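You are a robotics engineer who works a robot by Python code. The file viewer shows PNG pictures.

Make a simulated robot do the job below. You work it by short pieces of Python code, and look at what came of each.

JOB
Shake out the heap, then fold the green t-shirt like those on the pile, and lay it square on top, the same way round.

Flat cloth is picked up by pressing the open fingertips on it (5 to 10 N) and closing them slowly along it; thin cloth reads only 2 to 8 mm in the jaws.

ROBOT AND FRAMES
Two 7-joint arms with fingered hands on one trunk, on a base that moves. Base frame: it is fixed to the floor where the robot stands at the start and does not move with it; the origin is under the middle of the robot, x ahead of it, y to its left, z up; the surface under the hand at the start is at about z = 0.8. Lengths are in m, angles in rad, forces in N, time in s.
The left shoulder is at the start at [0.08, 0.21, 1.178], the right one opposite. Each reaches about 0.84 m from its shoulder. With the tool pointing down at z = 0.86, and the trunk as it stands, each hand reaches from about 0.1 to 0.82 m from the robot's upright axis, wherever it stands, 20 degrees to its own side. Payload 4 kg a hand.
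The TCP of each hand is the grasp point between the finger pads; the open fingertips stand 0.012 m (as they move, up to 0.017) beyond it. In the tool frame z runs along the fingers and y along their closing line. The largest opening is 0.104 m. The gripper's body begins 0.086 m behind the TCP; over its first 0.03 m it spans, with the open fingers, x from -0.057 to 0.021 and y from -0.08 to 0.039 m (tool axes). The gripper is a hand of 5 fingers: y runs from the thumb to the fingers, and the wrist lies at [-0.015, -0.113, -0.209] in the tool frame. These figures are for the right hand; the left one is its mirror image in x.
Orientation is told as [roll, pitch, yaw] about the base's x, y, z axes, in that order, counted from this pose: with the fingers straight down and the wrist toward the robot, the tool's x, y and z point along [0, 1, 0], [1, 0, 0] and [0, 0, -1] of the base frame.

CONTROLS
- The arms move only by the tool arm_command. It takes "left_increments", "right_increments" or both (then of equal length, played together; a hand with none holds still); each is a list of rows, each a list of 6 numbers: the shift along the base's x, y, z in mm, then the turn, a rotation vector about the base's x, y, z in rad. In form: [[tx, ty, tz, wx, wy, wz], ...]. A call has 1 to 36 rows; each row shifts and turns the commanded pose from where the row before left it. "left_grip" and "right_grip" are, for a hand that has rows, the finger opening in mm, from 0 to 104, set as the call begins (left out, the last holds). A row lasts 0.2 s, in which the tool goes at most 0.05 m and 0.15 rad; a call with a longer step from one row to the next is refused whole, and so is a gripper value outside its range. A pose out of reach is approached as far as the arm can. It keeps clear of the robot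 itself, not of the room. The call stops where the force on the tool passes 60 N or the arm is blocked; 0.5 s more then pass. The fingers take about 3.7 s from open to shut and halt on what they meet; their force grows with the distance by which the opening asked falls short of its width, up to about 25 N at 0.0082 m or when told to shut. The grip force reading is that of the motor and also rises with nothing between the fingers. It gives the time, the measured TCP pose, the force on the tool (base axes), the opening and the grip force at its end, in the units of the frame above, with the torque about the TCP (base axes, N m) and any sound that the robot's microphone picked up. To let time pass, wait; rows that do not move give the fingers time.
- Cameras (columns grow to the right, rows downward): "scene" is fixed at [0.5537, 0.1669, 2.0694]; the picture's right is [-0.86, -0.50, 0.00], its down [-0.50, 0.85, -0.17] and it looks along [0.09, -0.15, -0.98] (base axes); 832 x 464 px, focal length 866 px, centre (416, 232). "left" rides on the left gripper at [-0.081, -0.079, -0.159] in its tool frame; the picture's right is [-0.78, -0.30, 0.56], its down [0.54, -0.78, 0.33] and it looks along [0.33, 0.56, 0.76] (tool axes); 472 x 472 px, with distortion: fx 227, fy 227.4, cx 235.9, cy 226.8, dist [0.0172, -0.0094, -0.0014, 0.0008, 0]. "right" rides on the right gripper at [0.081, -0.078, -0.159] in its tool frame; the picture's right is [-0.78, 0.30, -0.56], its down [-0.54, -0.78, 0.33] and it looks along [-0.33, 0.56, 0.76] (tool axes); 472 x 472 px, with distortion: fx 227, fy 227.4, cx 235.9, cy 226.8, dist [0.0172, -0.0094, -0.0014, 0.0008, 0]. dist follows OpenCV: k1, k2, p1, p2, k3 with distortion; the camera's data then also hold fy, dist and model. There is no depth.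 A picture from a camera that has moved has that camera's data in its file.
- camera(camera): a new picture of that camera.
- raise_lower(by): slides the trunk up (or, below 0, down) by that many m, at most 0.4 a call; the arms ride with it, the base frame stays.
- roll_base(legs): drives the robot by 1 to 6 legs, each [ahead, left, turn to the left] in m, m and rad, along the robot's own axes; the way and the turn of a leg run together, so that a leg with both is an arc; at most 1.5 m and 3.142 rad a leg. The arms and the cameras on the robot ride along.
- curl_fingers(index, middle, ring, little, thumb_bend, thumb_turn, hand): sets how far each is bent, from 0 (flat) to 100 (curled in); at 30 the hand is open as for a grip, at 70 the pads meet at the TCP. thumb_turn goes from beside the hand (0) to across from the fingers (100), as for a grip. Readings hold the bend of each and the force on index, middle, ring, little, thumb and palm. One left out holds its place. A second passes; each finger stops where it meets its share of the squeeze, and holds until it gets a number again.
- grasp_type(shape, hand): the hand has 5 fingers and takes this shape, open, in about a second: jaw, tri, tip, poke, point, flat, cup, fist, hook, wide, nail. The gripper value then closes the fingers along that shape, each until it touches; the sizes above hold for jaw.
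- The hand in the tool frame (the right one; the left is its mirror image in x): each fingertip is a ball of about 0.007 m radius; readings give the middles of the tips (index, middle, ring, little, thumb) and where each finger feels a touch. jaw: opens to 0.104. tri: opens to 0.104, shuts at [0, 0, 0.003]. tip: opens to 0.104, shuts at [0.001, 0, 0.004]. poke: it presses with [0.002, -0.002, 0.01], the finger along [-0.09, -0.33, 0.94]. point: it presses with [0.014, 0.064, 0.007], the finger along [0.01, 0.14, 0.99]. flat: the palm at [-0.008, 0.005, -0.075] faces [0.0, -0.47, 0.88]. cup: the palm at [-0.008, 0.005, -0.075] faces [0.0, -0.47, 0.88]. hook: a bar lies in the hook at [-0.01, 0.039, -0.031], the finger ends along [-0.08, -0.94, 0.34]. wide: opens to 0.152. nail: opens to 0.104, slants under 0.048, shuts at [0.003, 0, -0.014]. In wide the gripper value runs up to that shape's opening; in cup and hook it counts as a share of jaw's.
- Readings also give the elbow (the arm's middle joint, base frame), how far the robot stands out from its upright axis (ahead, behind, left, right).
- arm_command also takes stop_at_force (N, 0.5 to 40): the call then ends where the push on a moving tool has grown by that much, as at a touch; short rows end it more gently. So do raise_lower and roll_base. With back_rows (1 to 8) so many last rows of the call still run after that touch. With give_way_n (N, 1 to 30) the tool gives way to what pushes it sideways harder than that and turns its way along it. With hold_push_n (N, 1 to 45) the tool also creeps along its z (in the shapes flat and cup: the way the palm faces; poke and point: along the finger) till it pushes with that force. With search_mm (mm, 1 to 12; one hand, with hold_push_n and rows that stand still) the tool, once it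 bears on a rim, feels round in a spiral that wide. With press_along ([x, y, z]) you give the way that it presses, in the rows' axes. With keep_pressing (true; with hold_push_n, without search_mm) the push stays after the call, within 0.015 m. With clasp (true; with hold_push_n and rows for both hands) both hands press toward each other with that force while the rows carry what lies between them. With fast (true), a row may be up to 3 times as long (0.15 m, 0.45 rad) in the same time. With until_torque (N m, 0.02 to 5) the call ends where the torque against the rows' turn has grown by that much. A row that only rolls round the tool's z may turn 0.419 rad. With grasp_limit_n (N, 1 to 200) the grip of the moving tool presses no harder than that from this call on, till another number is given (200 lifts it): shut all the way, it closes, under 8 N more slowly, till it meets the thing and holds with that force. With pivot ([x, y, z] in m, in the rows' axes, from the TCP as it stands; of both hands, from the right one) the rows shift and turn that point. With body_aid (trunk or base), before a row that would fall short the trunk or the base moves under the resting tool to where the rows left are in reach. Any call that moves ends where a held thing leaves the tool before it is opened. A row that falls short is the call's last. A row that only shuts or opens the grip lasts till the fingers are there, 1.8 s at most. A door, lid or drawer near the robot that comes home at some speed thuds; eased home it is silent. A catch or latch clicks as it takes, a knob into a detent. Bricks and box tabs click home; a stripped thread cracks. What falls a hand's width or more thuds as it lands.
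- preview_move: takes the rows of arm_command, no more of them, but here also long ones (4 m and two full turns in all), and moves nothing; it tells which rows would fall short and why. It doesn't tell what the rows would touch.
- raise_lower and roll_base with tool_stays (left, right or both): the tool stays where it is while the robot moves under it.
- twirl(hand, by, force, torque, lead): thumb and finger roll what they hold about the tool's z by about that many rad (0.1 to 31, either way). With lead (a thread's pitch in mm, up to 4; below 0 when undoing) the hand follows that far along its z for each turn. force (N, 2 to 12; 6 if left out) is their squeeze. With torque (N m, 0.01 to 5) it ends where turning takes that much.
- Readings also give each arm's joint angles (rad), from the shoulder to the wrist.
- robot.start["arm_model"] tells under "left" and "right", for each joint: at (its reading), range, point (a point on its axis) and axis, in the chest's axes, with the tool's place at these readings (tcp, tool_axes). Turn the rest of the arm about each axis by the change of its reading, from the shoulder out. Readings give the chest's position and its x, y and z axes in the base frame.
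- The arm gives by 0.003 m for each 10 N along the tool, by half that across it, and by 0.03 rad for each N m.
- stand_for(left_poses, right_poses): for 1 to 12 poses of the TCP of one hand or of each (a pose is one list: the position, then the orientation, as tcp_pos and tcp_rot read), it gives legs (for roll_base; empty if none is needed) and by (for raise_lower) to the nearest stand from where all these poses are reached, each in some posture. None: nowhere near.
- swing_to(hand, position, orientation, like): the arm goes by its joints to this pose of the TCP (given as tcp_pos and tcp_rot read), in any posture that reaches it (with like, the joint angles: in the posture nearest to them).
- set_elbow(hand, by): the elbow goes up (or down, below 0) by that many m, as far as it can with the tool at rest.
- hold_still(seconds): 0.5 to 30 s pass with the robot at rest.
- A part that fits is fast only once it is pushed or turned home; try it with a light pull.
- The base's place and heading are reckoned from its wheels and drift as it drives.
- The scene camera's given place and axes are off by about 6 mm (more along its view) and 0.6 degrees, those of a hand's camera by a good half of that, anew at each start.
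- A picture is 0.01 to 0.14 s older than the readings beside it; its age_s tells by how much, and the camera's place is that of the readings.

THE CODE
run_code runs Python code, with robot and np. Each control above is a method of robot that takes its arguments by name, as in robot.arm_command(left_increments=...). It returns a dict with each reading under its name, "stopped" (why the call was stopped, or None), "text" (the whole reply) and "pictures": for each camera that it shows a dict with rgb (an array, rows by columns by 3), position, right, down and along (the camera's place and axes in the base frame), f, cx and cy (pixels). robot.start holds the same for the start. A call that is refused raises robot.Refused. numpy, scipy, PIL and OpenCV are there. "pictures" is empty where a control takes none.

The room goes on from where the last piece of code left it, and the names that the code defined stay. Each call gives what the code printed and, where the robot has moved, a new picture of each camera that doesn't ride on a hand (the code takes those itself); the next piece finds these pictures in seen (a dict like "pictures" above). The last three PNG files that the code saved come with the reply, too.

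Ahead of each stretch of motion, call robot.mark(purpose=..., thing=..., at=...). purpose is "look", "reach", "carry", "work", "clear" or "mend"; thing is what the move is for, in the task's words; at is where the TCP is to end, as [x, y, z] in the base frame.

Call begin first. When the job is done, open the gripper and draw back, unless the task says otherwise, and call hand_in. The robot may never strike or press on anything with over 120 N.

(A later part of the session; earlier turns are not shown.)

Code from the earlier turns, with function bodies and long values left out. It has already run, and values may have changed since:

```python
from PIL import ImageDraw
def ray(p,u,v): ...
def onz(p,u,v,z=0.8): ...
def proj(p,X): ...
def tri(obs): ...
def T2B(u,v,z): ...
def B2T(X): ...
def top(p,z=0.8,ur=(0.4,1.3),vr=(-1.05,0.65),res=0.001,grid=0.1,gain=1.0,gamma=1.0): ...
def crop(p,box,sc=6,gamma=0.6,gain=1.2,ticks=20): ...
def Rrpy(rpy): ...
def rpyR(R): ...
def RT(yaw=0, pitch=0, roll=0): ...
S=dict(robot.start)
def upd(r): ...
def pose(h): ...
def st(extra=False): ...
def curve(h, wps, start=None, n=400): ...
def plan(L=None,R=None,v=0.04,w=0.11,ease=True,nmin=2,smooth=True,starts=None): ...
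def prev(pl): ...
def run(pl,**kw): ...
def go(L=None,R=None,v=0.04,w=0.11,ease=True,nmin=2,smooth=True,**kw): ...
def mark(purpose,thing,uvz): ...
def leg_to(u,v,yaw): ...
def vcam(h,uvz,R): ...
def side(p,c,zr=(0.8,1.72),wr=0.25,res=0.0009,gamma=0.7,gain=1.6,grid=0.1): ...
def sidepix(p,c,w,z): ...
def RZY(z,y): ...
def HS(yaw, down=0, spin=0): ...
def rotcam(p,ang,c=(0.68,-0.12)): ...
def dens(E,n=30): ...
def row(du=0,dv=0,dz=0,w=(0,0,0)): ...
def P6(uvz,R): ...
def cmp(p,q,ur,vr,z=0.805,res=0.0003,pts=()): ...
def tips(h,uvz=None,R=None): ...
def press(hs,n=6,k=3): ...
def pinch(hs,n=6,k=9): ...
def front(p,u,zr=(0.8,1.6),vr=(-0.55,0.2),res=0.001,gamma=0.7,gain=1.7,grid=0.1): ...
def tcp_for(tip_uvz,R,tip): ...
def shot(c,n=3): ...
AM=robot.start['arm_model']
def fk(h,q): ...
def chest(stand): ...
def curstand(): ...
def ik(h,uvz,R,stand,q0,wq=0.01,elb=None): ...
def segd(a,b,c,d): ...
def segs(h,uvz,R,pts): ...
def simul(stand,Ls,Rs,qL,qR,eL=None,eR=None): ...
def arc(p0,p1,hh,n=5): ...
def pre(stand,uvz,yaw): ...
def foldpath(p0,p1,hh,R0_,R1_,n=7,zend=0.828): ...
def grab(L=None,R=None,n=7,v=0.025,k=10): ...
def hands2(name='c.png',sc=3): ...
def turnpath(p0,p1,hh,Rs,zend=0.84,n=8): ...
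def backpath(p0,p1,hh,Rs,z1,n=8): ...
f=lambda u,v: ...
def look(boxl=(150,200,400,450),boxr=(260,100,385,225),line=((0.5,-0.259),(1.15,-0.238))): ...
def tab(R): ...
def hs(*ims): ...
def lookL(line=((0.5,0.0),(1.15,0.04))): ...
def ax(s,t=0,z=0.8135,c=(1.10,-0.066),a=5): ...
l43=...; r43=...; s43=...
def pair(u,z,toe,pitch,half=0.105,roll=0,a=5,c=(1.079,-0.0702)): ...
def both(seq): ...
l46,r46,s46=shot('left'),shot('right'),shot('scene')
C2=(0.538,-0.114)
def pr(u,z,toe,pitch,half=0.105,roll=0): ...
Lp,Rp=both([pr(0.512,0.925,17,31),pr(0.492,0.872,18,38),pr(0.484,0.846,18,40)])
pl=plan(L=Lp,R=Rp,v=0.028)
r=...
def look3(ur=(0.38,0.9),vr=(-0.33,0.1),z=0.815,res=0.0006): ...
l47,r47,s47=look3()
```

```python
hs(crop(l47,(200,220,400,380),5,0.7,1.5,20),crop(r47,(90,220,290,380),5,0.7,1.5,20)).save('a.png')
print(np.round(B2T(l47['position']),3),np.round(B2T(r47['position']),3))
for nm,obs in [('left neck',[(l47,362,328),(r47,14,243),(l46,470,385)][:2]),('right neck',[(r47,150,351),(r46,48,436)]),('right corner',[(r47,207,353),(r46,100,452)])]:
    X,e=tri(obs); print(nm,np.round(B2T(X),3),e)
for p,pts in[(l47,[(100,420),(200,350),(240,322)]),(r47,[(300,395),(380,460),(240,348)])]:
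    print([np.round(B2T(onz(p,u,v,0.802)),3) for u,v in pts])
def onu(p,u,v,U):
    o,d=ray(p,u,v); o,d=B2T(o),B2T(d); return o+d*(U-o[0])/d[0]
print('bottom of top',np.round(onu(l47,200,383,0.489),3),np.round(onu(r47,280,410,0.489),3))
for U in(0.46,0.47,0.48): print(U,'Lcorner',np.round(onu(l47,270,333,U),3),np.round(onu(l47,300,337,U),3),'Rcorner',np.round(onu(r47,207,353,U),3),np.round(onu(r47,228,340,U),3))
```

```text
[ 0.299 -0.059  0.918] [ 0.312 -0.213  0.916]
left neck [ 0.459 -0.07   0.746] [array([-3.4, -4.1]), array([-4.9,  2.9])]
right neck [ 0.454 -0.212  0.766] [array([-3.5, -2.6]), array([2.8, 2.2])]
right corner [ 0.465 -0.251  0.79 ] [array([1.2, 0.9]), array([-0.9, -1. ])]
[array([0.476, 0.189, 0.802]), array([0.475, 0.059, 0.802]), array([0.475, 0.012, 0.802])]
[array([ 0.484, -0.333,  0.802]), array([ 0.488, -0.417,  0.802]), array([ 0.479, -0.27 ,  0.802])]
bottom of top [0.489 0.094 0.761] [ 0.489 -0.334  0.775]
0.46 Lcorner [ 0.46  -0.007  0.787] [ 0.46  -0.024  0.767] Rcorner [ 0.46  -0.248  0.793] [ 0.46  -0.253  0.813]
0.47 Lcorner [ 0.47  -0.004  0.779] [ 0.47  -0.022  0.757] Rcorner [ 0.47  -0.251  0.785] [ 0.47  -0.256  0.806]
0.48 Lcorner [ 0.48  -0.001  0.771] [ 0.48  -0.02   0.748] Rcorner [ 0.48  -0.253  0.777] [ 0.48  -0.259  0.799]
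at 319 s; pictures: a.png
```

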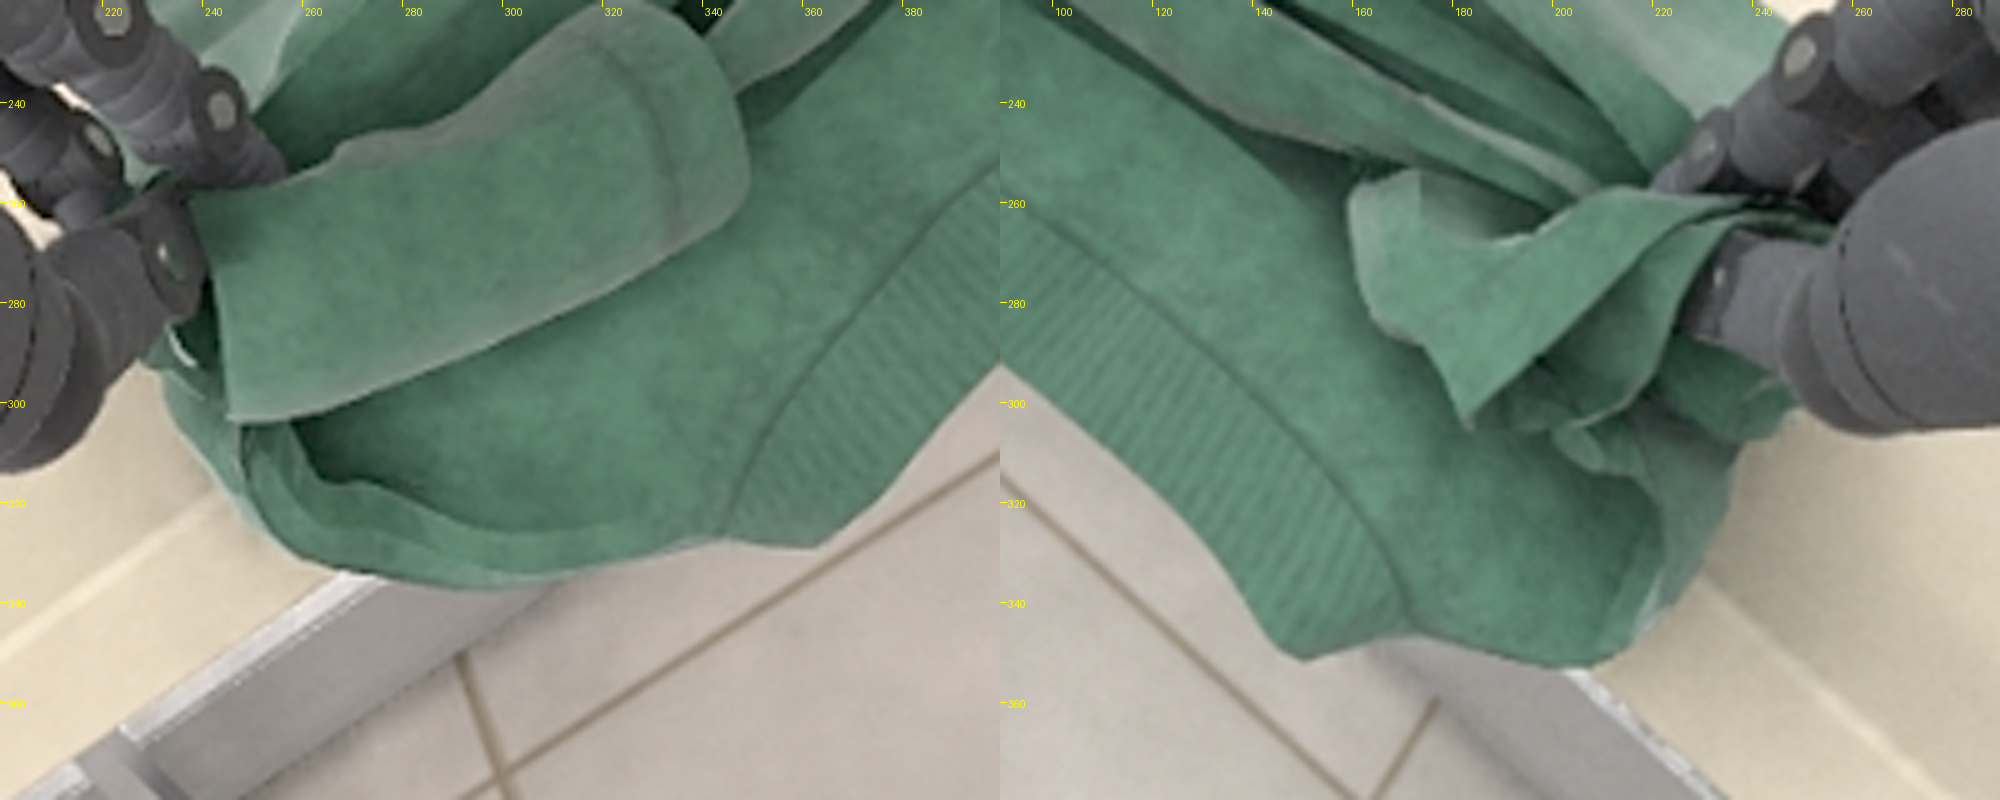

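```python
def marks(s,pts,box,sc):
    im=crop(s,box,sc,0.6,1.6,50); d=ImageDraw.Draw(im)
    for X in pts:
        u,v=proj(s,X); x,y=(u-box[0]+.5)*sc,(v-box[1]+.5)*sc; d.ellipse([x-4,y-4,x+4,y+4],outline='red')
    return im
pts=[np.array(l47['position']),np.array(r47['position'])]+[T2B(*t) for h in('left','right') for t in tips(h)]
a=marks(s47,pts,(430,200,680,464),3)
b=marks(s43,[np.array(l43['position']),np.array(r43['position'])],(0,200,250,464),3)
hs(a,b).save('a.png')
TH_=(0,-0.06,0.002)
def clampseq(h):
    sg=1 if h=='left' else -1; V=-0.018 if h=='left' else -0.232; R_=RT(-14*sg+2,54)
    tb=[(0.432,V+0.008*sg,0.80),(0.436,V+0.006*sg,0.762),(0.476,V,0.756)]
    return [(tuple(tcp_for(t,R_,TH_)),R_) for t in tb]
Lp,Rp=clampseq('left'),clampseq('right'); print(np.round([p for p,_ in Lp],3))
pl=plan(L=Lp,R=Rp,v=0.02); r=prev(pl); print(r['text'][:1500])
```

```text
[[ 0.465 -0.017  0.85 ]
 [ 0.469 -0.019  0.812]
 [ 0.509 -0.025  0.806]]
PREVIEW every row is in reach
left fingertips at the last pose, as now bent (base frame): [[0.481, 0.182, 0.809], [0.478, 0.208, 0.811], [0.466, 0.222, 0.806], [0.453, 0.235, 0.815], [0.472, 0.193, 0.809]]
right fingertips at the last pose, as now bent (base frame): [[0.554, 0.024, 0.806], [0.567, 0.009, 0.805], [0.574, -0.005, 0.805], [0.577, -0.022, 0.815], [0.555, 0.013, 0.799]]
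every row is in reach
left fingertips at the last pose, as now bent (base frame): [[0.481, 0.182, 0.809], [0.478, 0.208, 0.811], [0.466, 0.222, 0.806], [0.453, 0.235, 0.815], [0.472, 0.193, 0.809]]
right fingertips at the last pose, as now bent (base frame): [[0.554, 0.024, 0.806], [0.567, 0.009, 0.805], [0.574, -0.005, 0.805], [0.577, -0.022, 0.815], [0.555, 0.013, 0.799]]
at 319 s; pictures: scene, a.png
```

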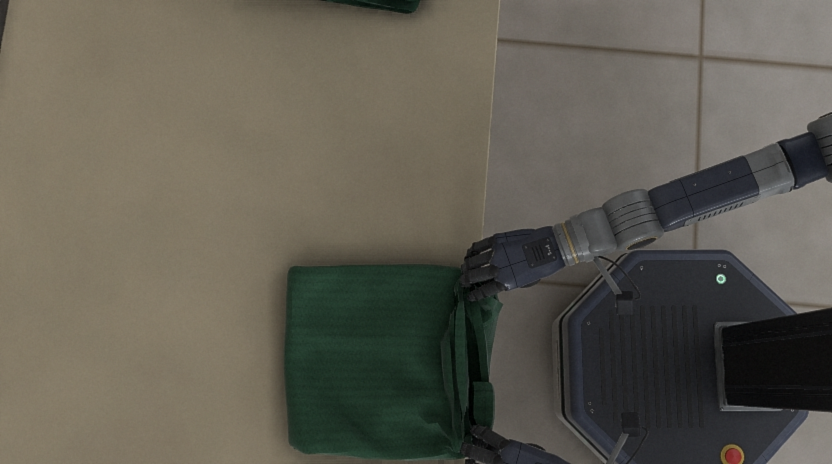

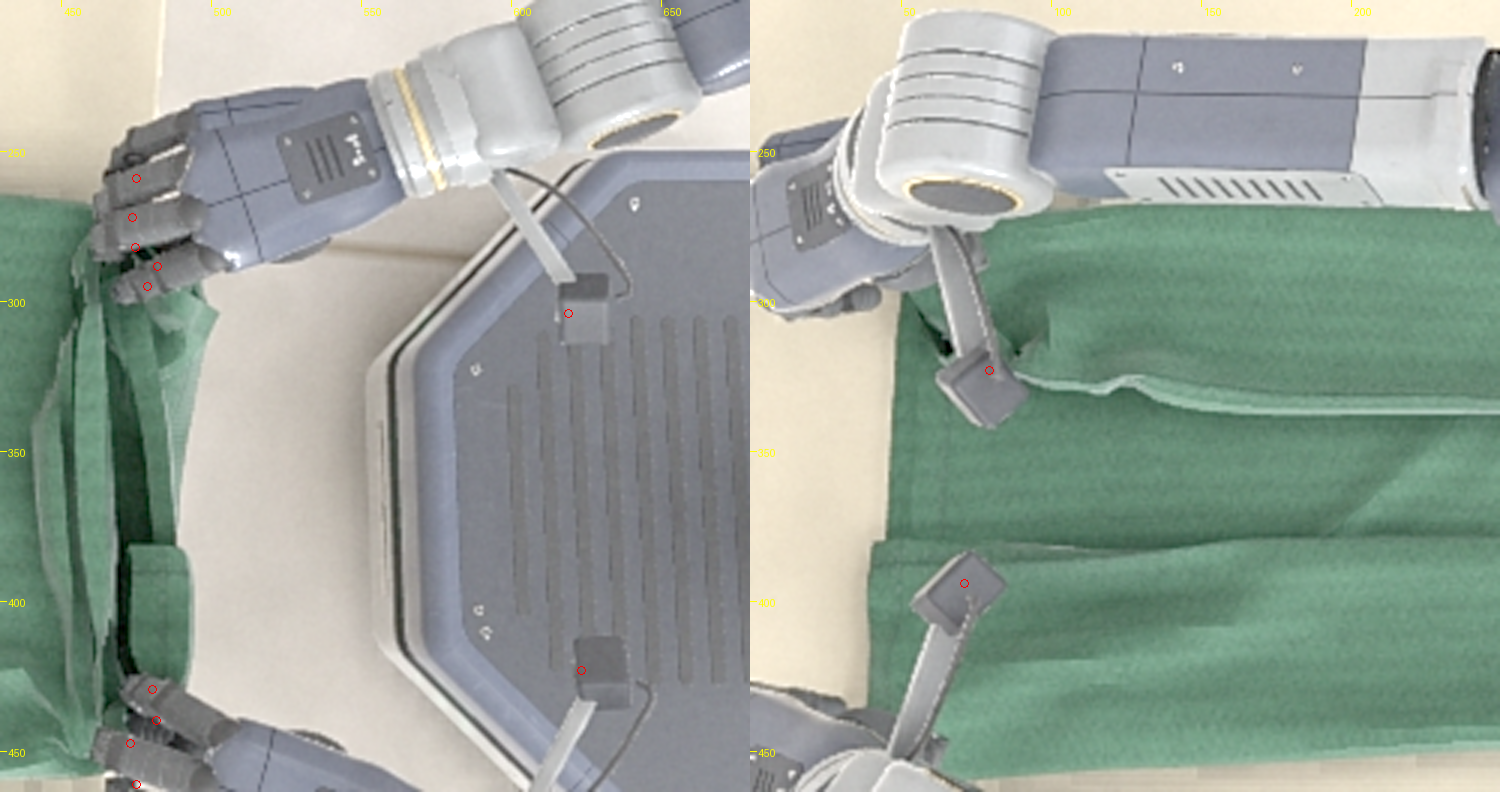

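```python
def clampseq(h):
    sg=1 if h=='left' else -1; V=-0.018 if h=='left' else -0.232; R_=RT(-14*sg+3,54)
    tb=[(0.428,V+0.008*sg,0.802),(0.428,V+0.006*sg,0.762),(0.472,V,0.754)]
    return [(tuple(tcp_for(t,R_,TH_)),R_) for t in tb]
Lp,Rp=clampseq('left'),clampseq('right')
mark('reach','green t-shirt: all layers at the collar end',Rp[-1][0])
pl=plan(L=Lp[:1],R=Rp[:1],v=0.004,w=0.03,nmin=11); r=prev(pl); print(len(pl['left_increments']))
if 'every row' in r['text']:
    r=run(pl,left_grip=104,right_grip=104); st(True); print(np.round(tips('left'),3)); print(np.round(tips('right'),3))
    l48,r48,s48=look3()
```

```text
PREVIEW every row is in reach
left fingertips at the last pose, as now bent (base frame): [[0.435, 0.169, 0.854], [0.431, 0.195, 0.856], [0.419, 0.209, 0.852], [0.405, 0.221, 0.861], [0.426, 0.18, 0.855]]
right fingertips at the last pose, as now bent (base frame): [[0.514, -0.003, 0.852], [0.527, -0.018, 0.851], [0.535, -0.032, 0.851], [0.538, -0.049, 0.86], [0.515, -0.014, 0.844]]
11
rows 11 wall 48.6 | 
t 321.8 stopped None base [-0.003 -0.169] 4.9 chest z 1.2557
  left UVZ [ 0.4615 -0.0162  0.8516] yaw,pitch,roll [-11.6  54.3   0.4] F [ 1.2  0.2 -1.5] gap 0.0959 gf 0.1 [0.0, 0.1, 0.1, 0.1, 0.1, 0.0] elb [0.05 0.24 1.02]
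    q [1.501, 0.62, -2.482, 1.501, -1.843, -0.782, 2.421] tips [[-0.0062, 0.0579, 0.0032], [0.0114, 0.0587, 0.0039], [0.0283, 0.0607, 0.0001], [0.0429, 0.0551, -0.0188], [0.0003, -0.059, 0.0018]]
  right UVZ [ 0.4613 -0.2295  0.852 ] yaw,pitch,roll [17.  53.9  0.1] F [4.8 1.4 0. ] gap 0.0986 gf 0.0 [0.0, 0.0, 0.1, 0.0, 0.1, 0.0] elb [-0.02 -0.43  0.98]
    q [-0.386, -0.372, 0.051, 1.538, 0.293, 0.436, -0.25] tips [[0.0062, 0.0586, 0.0031], [-0.0112, 0.0592, 0.0038], [-0.0279, 0.06, -0.0004], [-0.0433, 0.0571, -0.0189], [-0.0002, -0.06, 0.0019]]
[[ 0.496 -0.03   0.897]
 [ 0.5   -0.013  0.897]
 [ 0.502  0.004  0.901]
 [ 0.486  0.022  0.907]
 [ 0.429 -0.009  0.803]]
[[ 0.495 -0.213  0.898]
 [ 0.501 -0.229  0.898]
 [ 0.503 -0.246  0.901]
 [ 0.492 -0.266  0.909]
 [ 0.429 -0.24   0.802]]
at 323 s; pictures: scene, c.png, a.png
```

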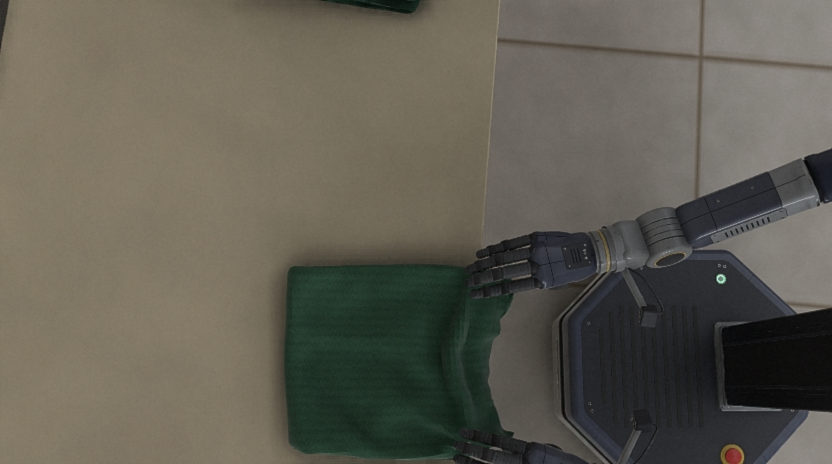

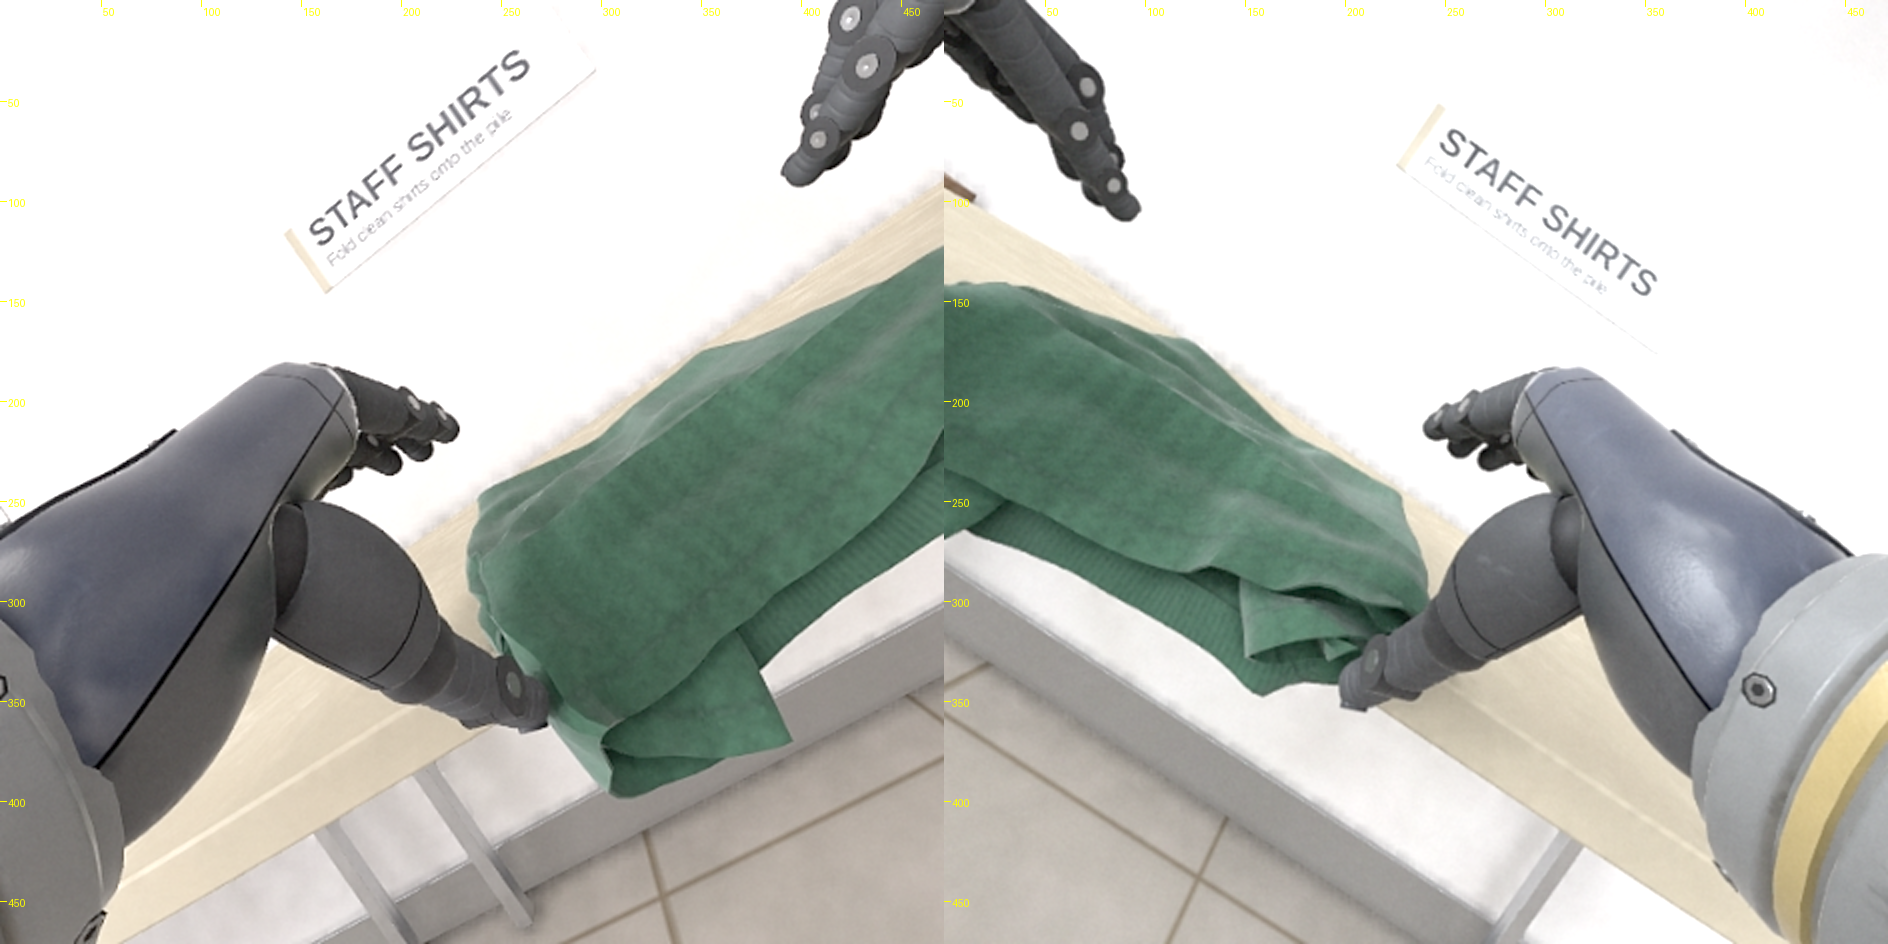

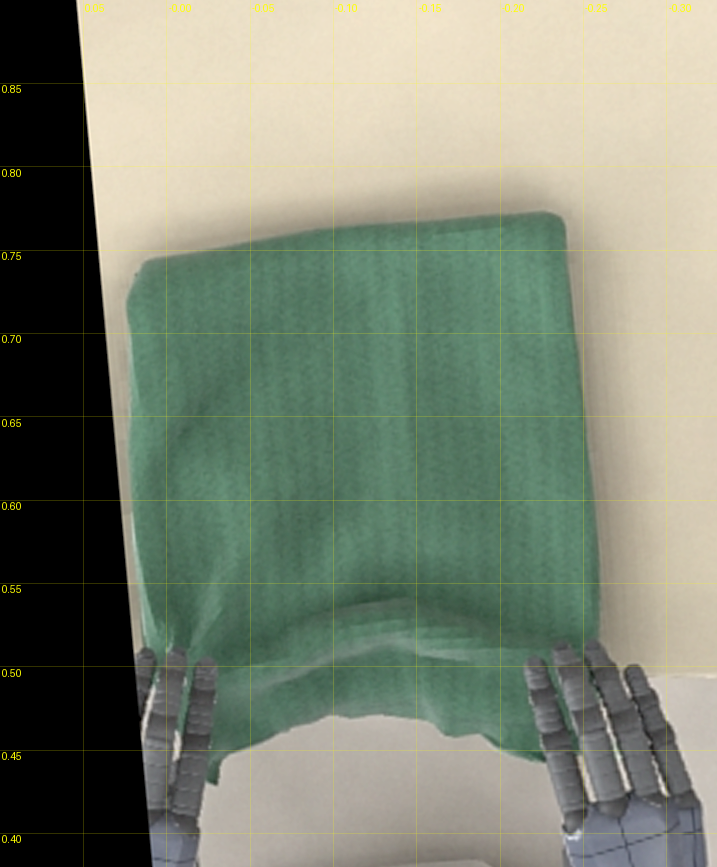

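```python
l49,r49,s49=look3(ur=(0.36,0.86),vr=(-0.33,0.1),z=0.80)
st(True)
```

```text
t 321.8 stopped None base [-0.003 -0.169] 4.9 chest z 1.2557
  left UVZ [ 0.4615 -0.0162  0.8516] yaw,pitch,roll [-11.6  54.3   0.4] F [ 1.2  0.2 -1.5] gap 0.0959 gf 0.1 [0.0, 0.1, 0.1, 0.1, 0.1, 0.0] elb [0.05 0.24 1.02]
    q [1.501, 0.62, -2.482, 1.501, -1.843, -0.782, 2.421] tips [[-0.0062, 0.0579, 0.0032], [0.0114, 0.0587, 0.0039], [0.0283, 0.0607, 0.0001], [0.0429, 0.0551, -0.0188], [0.0003, -0.059, 0.0018]]
  right UVZ [ 0.4613 -0.2295  0.852 ] yaw,pitch,roll [17.  53.9  0.1] F [4.8 1.4 0. ] gap 0.0986 gf 0.0 [0.0, 0.0, 0.1, 0.0, 0.1, 0.0] elb [-0.02 -0.43  0.98]
    q [-0.386, -0.372, 0.051, 1.538, 0.293, 0.436, -0.25] tips [[0.0062, 0.0586, 0.0031], [-0.0112, 0.0592, 0.0038], [-0.0279, 0.06, -0.0004], [-0.0433, 0.0571, -0.0189], [-0.0002, -0.06, 0.0019]]
at 327 s; pictures: c.png, a.png
```

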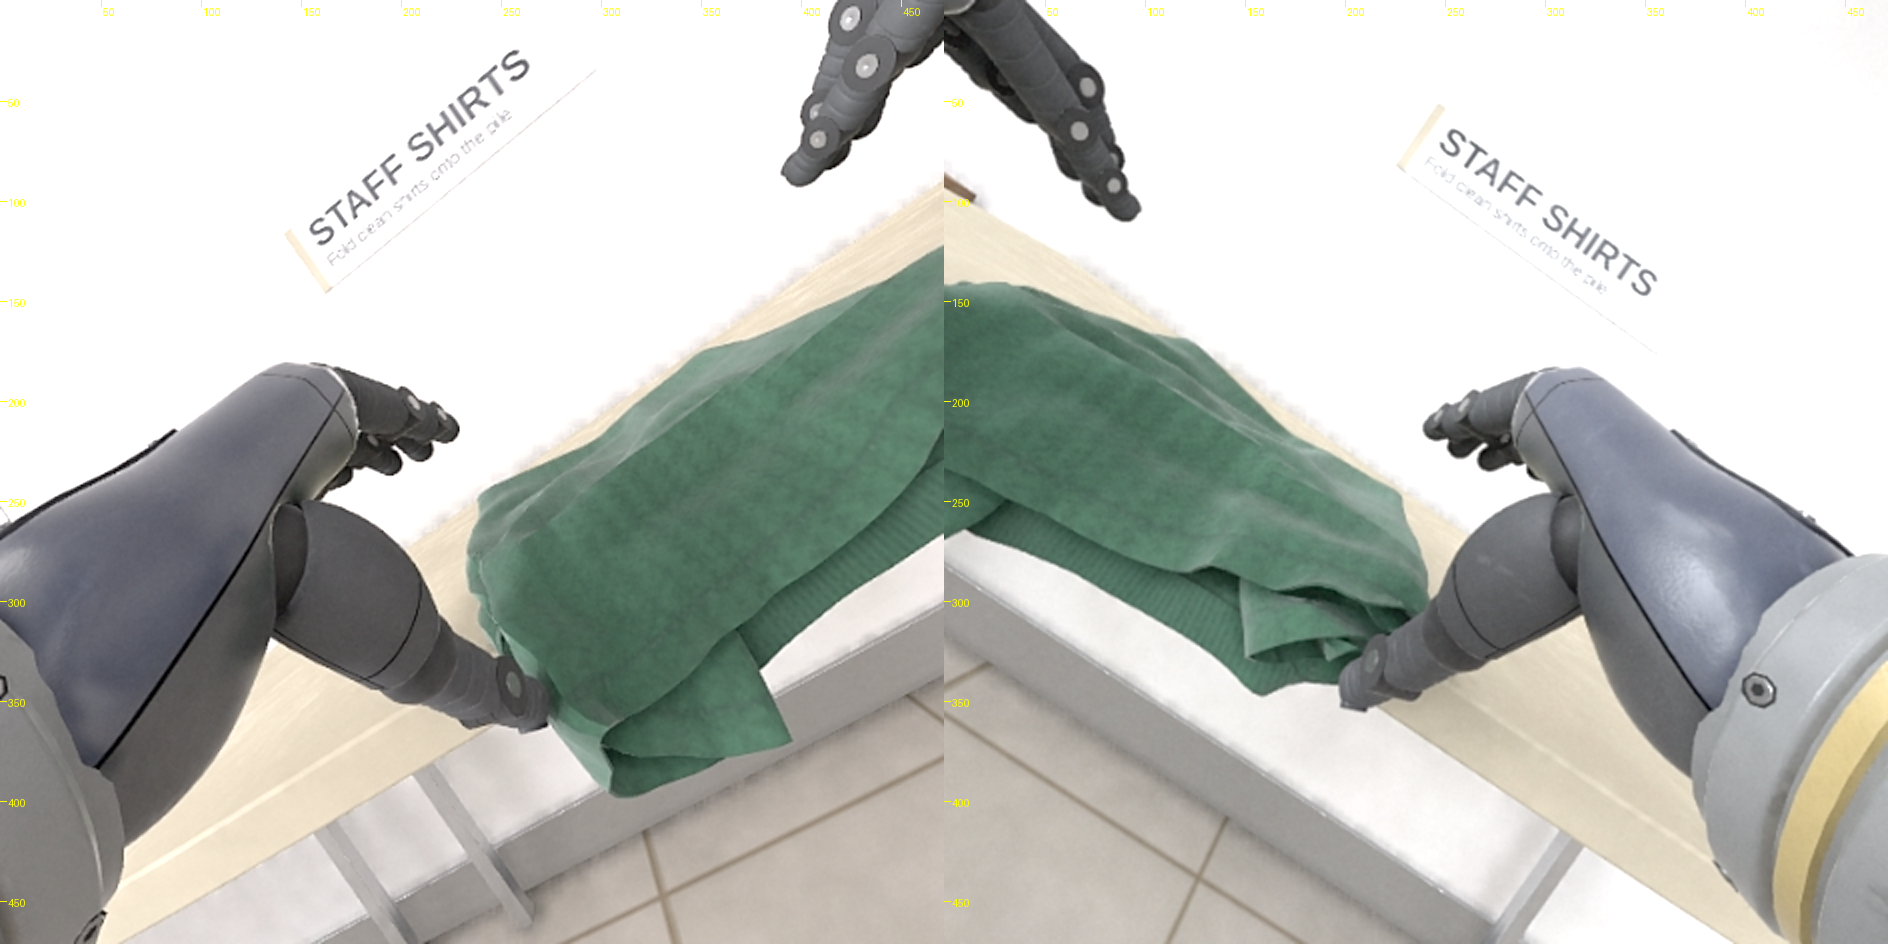

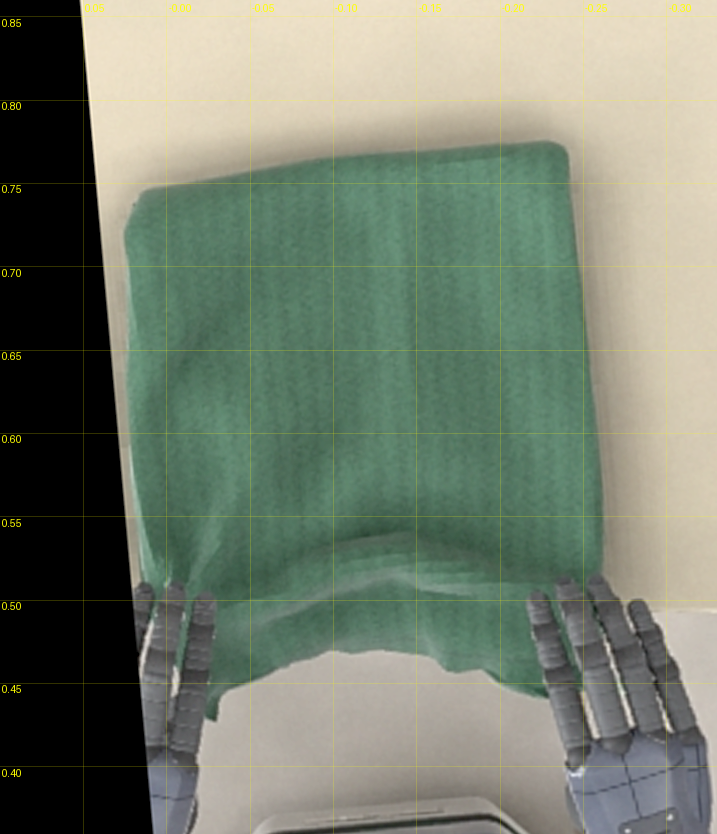

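```python
hs(crop(l49,(220,230,472,430),4,0.7,1.6,20),crop(r49,(0,200,280,400),4,0.7,1.6,20)).save('c.png')
pp=proj(s49,T2B(0.45,-0.12,0.8)); print(pp)
crop(s49,(int(pp[0])-130,int(pp[1])-90,int(pp[0])+130,min(464,int(pp[1])+90)),5,0.7,1.6,20).save('a.png')
for c,p in (('l',l49),('r',r49)):
    print(c,np.round(B2T(p['position']),3))
for U in (0.42,0.44,0.46,0.48):
    print(U,[np.round(onu(l49,*px,U),3) for px in [(302,370),(305,398),(395,371),(367,314)]],[np.round(onu(r49,*px,U),3) for px in [(160,346),(153,328),(148,290),(235,305)]])
```

```text
[502.05195375 366.95284686]
l [ 0.275 -0.063  0.88 ]
r [ 0.271 -0.204  0.881]
0.42 [array([ 0.42 , -0.026,  0.779]), array([ 0.42 , -0.017,  0.762]), array([ 0.42 , -0.074,  0.751]), array([ 0.42, -0.08,  0.79])] [array([ 0.42 , -0.214,  0.789]), array([ 0.42 , -0.203,  0.796]), array([ 0.42 , -0.187,  0.815]), array([ 0.42 , -0.239,  0.838])]
0.44 [array([ 0.44 , -0.021,  0.765]), array([ 0.44 , -0.011,  0.746]), array([ 0.44 , -0.076,  0.733]), array([ 0.44 , -0.083,  0.778])] [array([ 0.44 , -0.215,  0.776]), array([ 0.44 , -0.203,  0.785]), array([ 0.44 , -0.184,  0.806]), array([ 0.44 , -0.244,  0.833])]
0.46 [array([ 0.46 , -0.016,  0.751]), array([ 0.46 , -0.005,  0.73 ]), array([ 0.46 , -0.078,  0.715]), array([ 0.46 , -0.085,  0.765])] [array([ 0.46 , -0.216,  0.764]), array([ 0.46 , -0.203,  0.773]), array([ 0.46 , -0.182,  0.797]), array([ 0.46 , -0.249,  0.827])]
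0.48 [array([ 0.48 , -0.011,  0.737]), array([0.48 , 0.001, 0.714]), array([ 0.48 , -0.079,  0.698]), array([ 0.48 , -0.088,  0.753])] [array([ 0.48 , -0.217,  0.752]), array([ 0.48 , -0.203,  0.762]), array([ 0.48 , -0.18 ,  0.788]), array([ 0.48 , -0.253,  0.821])]
at 327 s; pictures: a.png
```

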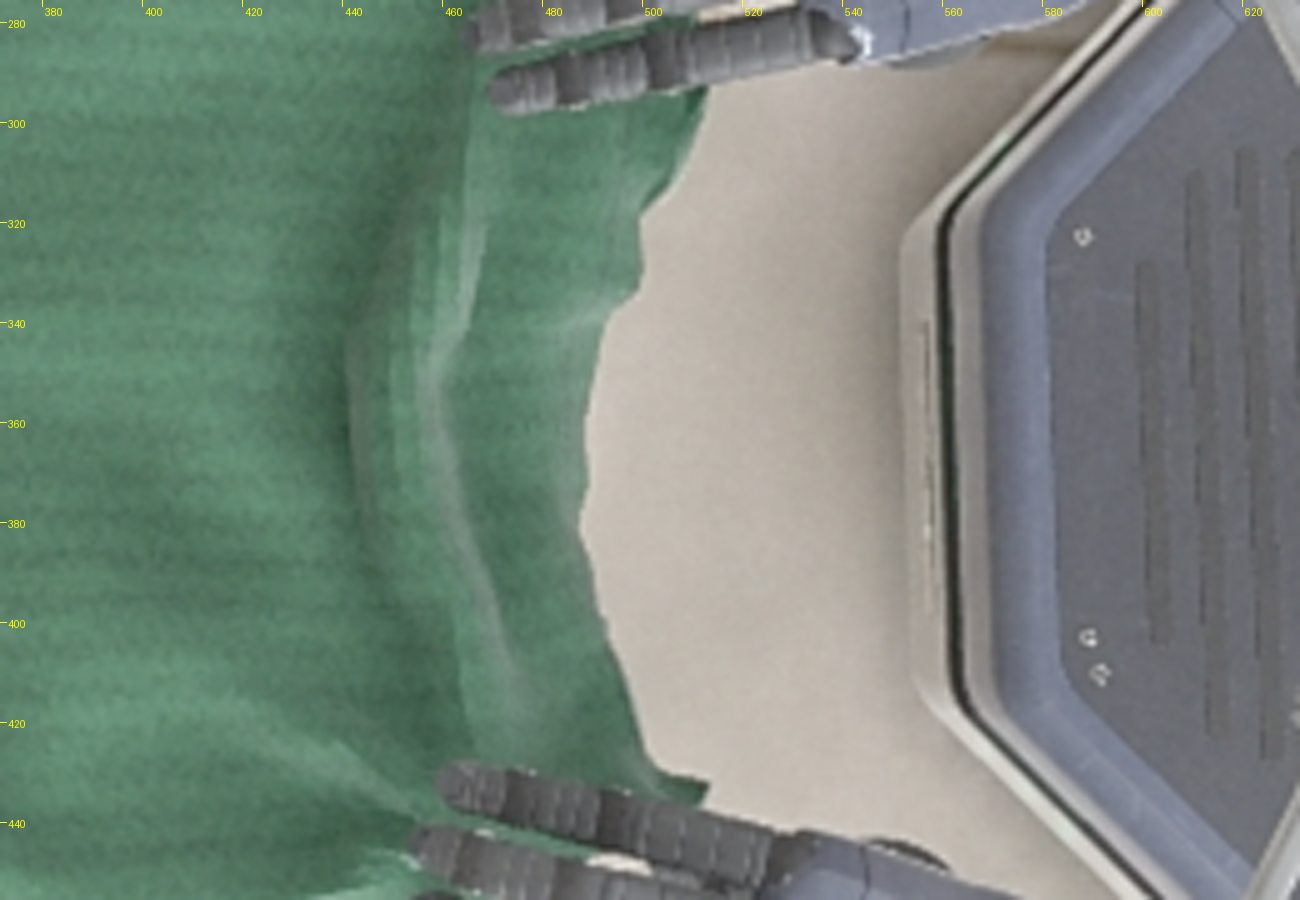

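View c.png

```text
The path c.png is not an absolute path, it should start with `/`. Maybe you meant /c.png?
```

```python
import os; print(os.getcwd())
hs(crop(l49,(220,230,472,430),4,0.7,1.6,20),crop(r49,(0,200,280,400),4,0.7,1.6,20)).save('d.png')
print(tri([(l49,302,372),(s49,513,433)])[1],np.round(B2T(tri([(l49,302,372),(s49,513,433)])[0]),3))
```

```text
/workdir/runs/start0
[array([ 1.7, -1.1]), array([0.1, 0.9])] [ 0.425 -0.026  0.775]
at 327 s; pictures: none, as the robot has not moved
```

View /workdir/runs/start0/d.png

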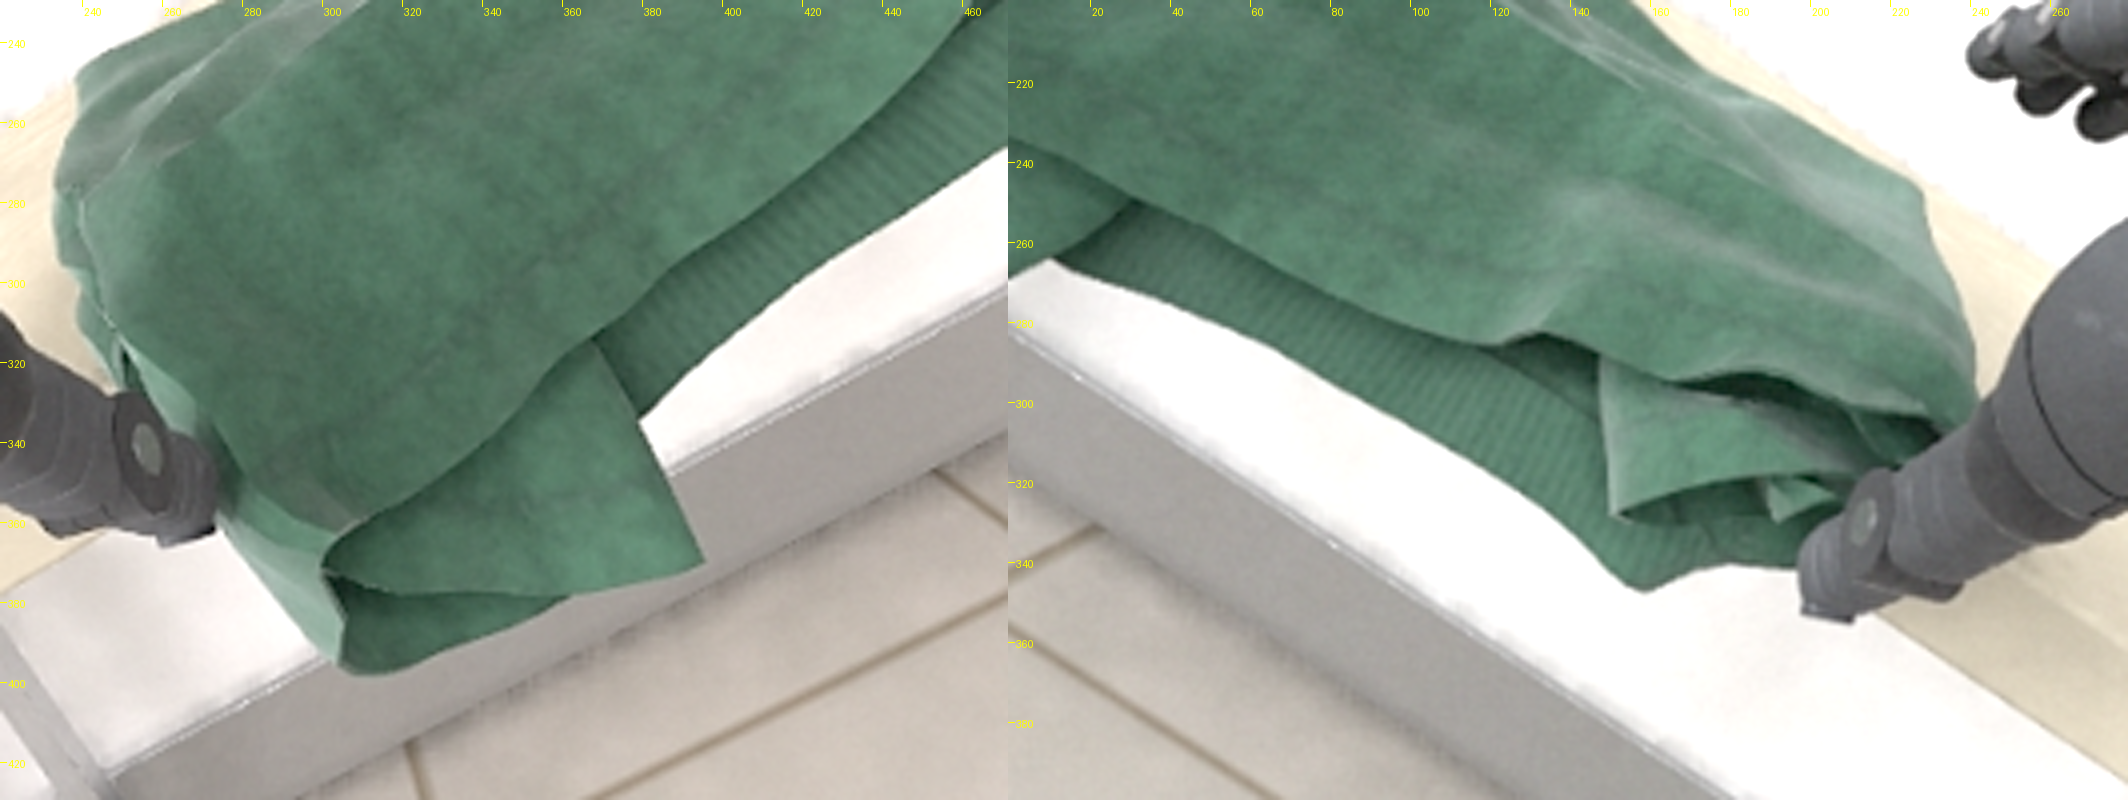

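```python
def tw(t,R_): return (tuple(tcp_for(t,R_,TH_)),R_)
Ls=[tw((0.407,-0.004,0.792),RT(-11,58)),tw((0.400,-0.008,0.750),RT(-11,66)),tw((0.425,-0.015,0.728),RT(-11,72)),tw((0.473,-0.020,0.736),RT(-11,72))]
Rs=[tw((0.412,-0.245,0.795),RT(17,58)),tw((0.408,-0.240,0.762),RT(17,66)),tw((0.432,-0.233,0.744),RT(17,72)),tw((0.473,-0.228,0.747),RT(17,72))]
for a in Ls: print(np.round(a[0],3),np.round(tips('left',a[0],a[1])[[0,2,4]],3).tolist())
for a in Rs: print(np.round(a[0],3),np.round(tips('right',a[0],a[1])[[0,2,4]],3).tolist())
pl=plan(L=Ls,R=Rs,v=0.018,w=0.06); print(len(pl['left_increments'])); prev(pl)
simul(curstand(),Ls,Rs,np.array(S['left_joint angles']),np.array(S['right_joint angles']))
print(AM['left']['range'],AM['right']['range'])
```

```text
[ 0.437 -0.01   0.844] [[0.468, -0.022, 0.891], [0.474, 0.012, 0.895], [0.407, -0.004, 0.793]]
[ 0.422 -0.012  0.806] [[0.447, -0.023, 0.857], [0.452, 0.011, 0.861], [0.4, -0.008, 0.751]]
[ 0.441 -0.018  0.786] [[0.461, -0.028, 0.84], [0.465, 0.006, 0.843], [0.425, -0.015, 0.729]]
[ 0.489 -0.023  0.794] [[0.509, -0.033, 0.848], [0.513, 0.001, 0.851], [0.473, -0.02, 0.737]]
[ 0.441 -0.236  0.847] [[0.471, -0.22, 0.895], [0.479, -0.254, 0.898], [0.412, -0.245, 0.795]]
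[ 0.43  -0.233  0.818] [[0.453, -0.22, 0.87], [0.461, -0.253, 0.873], [0.408, -0.24, 0.762]]
[ 0.448 -0.228  0.802] [[0.466, -0.216, 0.856], [0.473, -0.25, 0.859], [0.432, -0.233, 0.744]]
[ 0.489 -0.223  0.805] [[0.507, -0.211, 0.859], [0.514, -0.245, 0.862], [0.473, -0.228, 0.747]]
11
PREVIEW left hand would fall short: row 3, 4 (row 3: joint 3 at its end (1 is at the shoulder); short by 0.016 m and 0.052 rad; another posture of the arm reaches the last pose; with body_aid the robot looks for a place from which the rows are in reach)
left fingertips at the last pose, as now bent (base frame): [[0.474, 0.187, 0.848], [0.471, 0.204, 0.849], [0.464, 0.219, 0.851], [0.441, 0.229, 0.853], [0.436, 0.183, 0.738]]
right fingertips at the last pose, as now bent (base frame): [[0.549, 0.025, 0.859], [0.561, 0.013, 0.859], [0.57, -0.002, 0.862], [0.567, -0.027, 0.865], [0.524, -0.006, 0.747]]
 L [ 1.5  0.6 -2.5  1.4 -2.  -0.9  2.6] 0.013 [0.04 0.23 1.02] | R [-0.4 -0.4  0.1  1.5  0.3  0.6 -0.2] 0.0 [-0.03 -0.44  0.99] gap 0.15
 L [ 1.5  0.4 -2.5  1.  -2.3 -1.2  2.8] 0.01 [0.04 0.19 0.99] | R [-0.4 -0.3  0.   1.2  0.2  0.9 -0.2] 0.0 [-0.01 -0.43  0.98] gap 0.15
 L [ 1.3  0.3 -2.3  0.8 -2.4 -1.3  2.9] 0.0 [0.06 0.15 0.97] | R [-0.4 -0.2  0.1  0.9  0.2  1.2 -0.1] 0.0 [ 0.03 -0.41  0.96] gap 0.14
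 L [ 1.   0.3 -1.9  0.7 -2.3 -1.3  2.9] 0.0 [0.09 0.14 0.97] | R [-0.4 -0.1  0.1  0.9  0.1  1.1 -0.1] 0.0 [ 0.06 -0.39  0.96] gap 0.13
[[-1.8675, 1.8675], [-1.15192, 2.16421], [-2.56563, 2.56563], [0.03491, 2.56563], [-2.86234, 2.86234], [-2.00713, 2.00713], [-3.00197, 3.00197]] [[-1.8675, 1.8675], [-1.15192, 2.16421], [-2.56563, 2.56563], [0.03491, 2.56563], [-2.86234, 2.86234], [-2.00713, 2.00713], [-3.00197, 3.00197]]
at 329 s; pictures: scene
```

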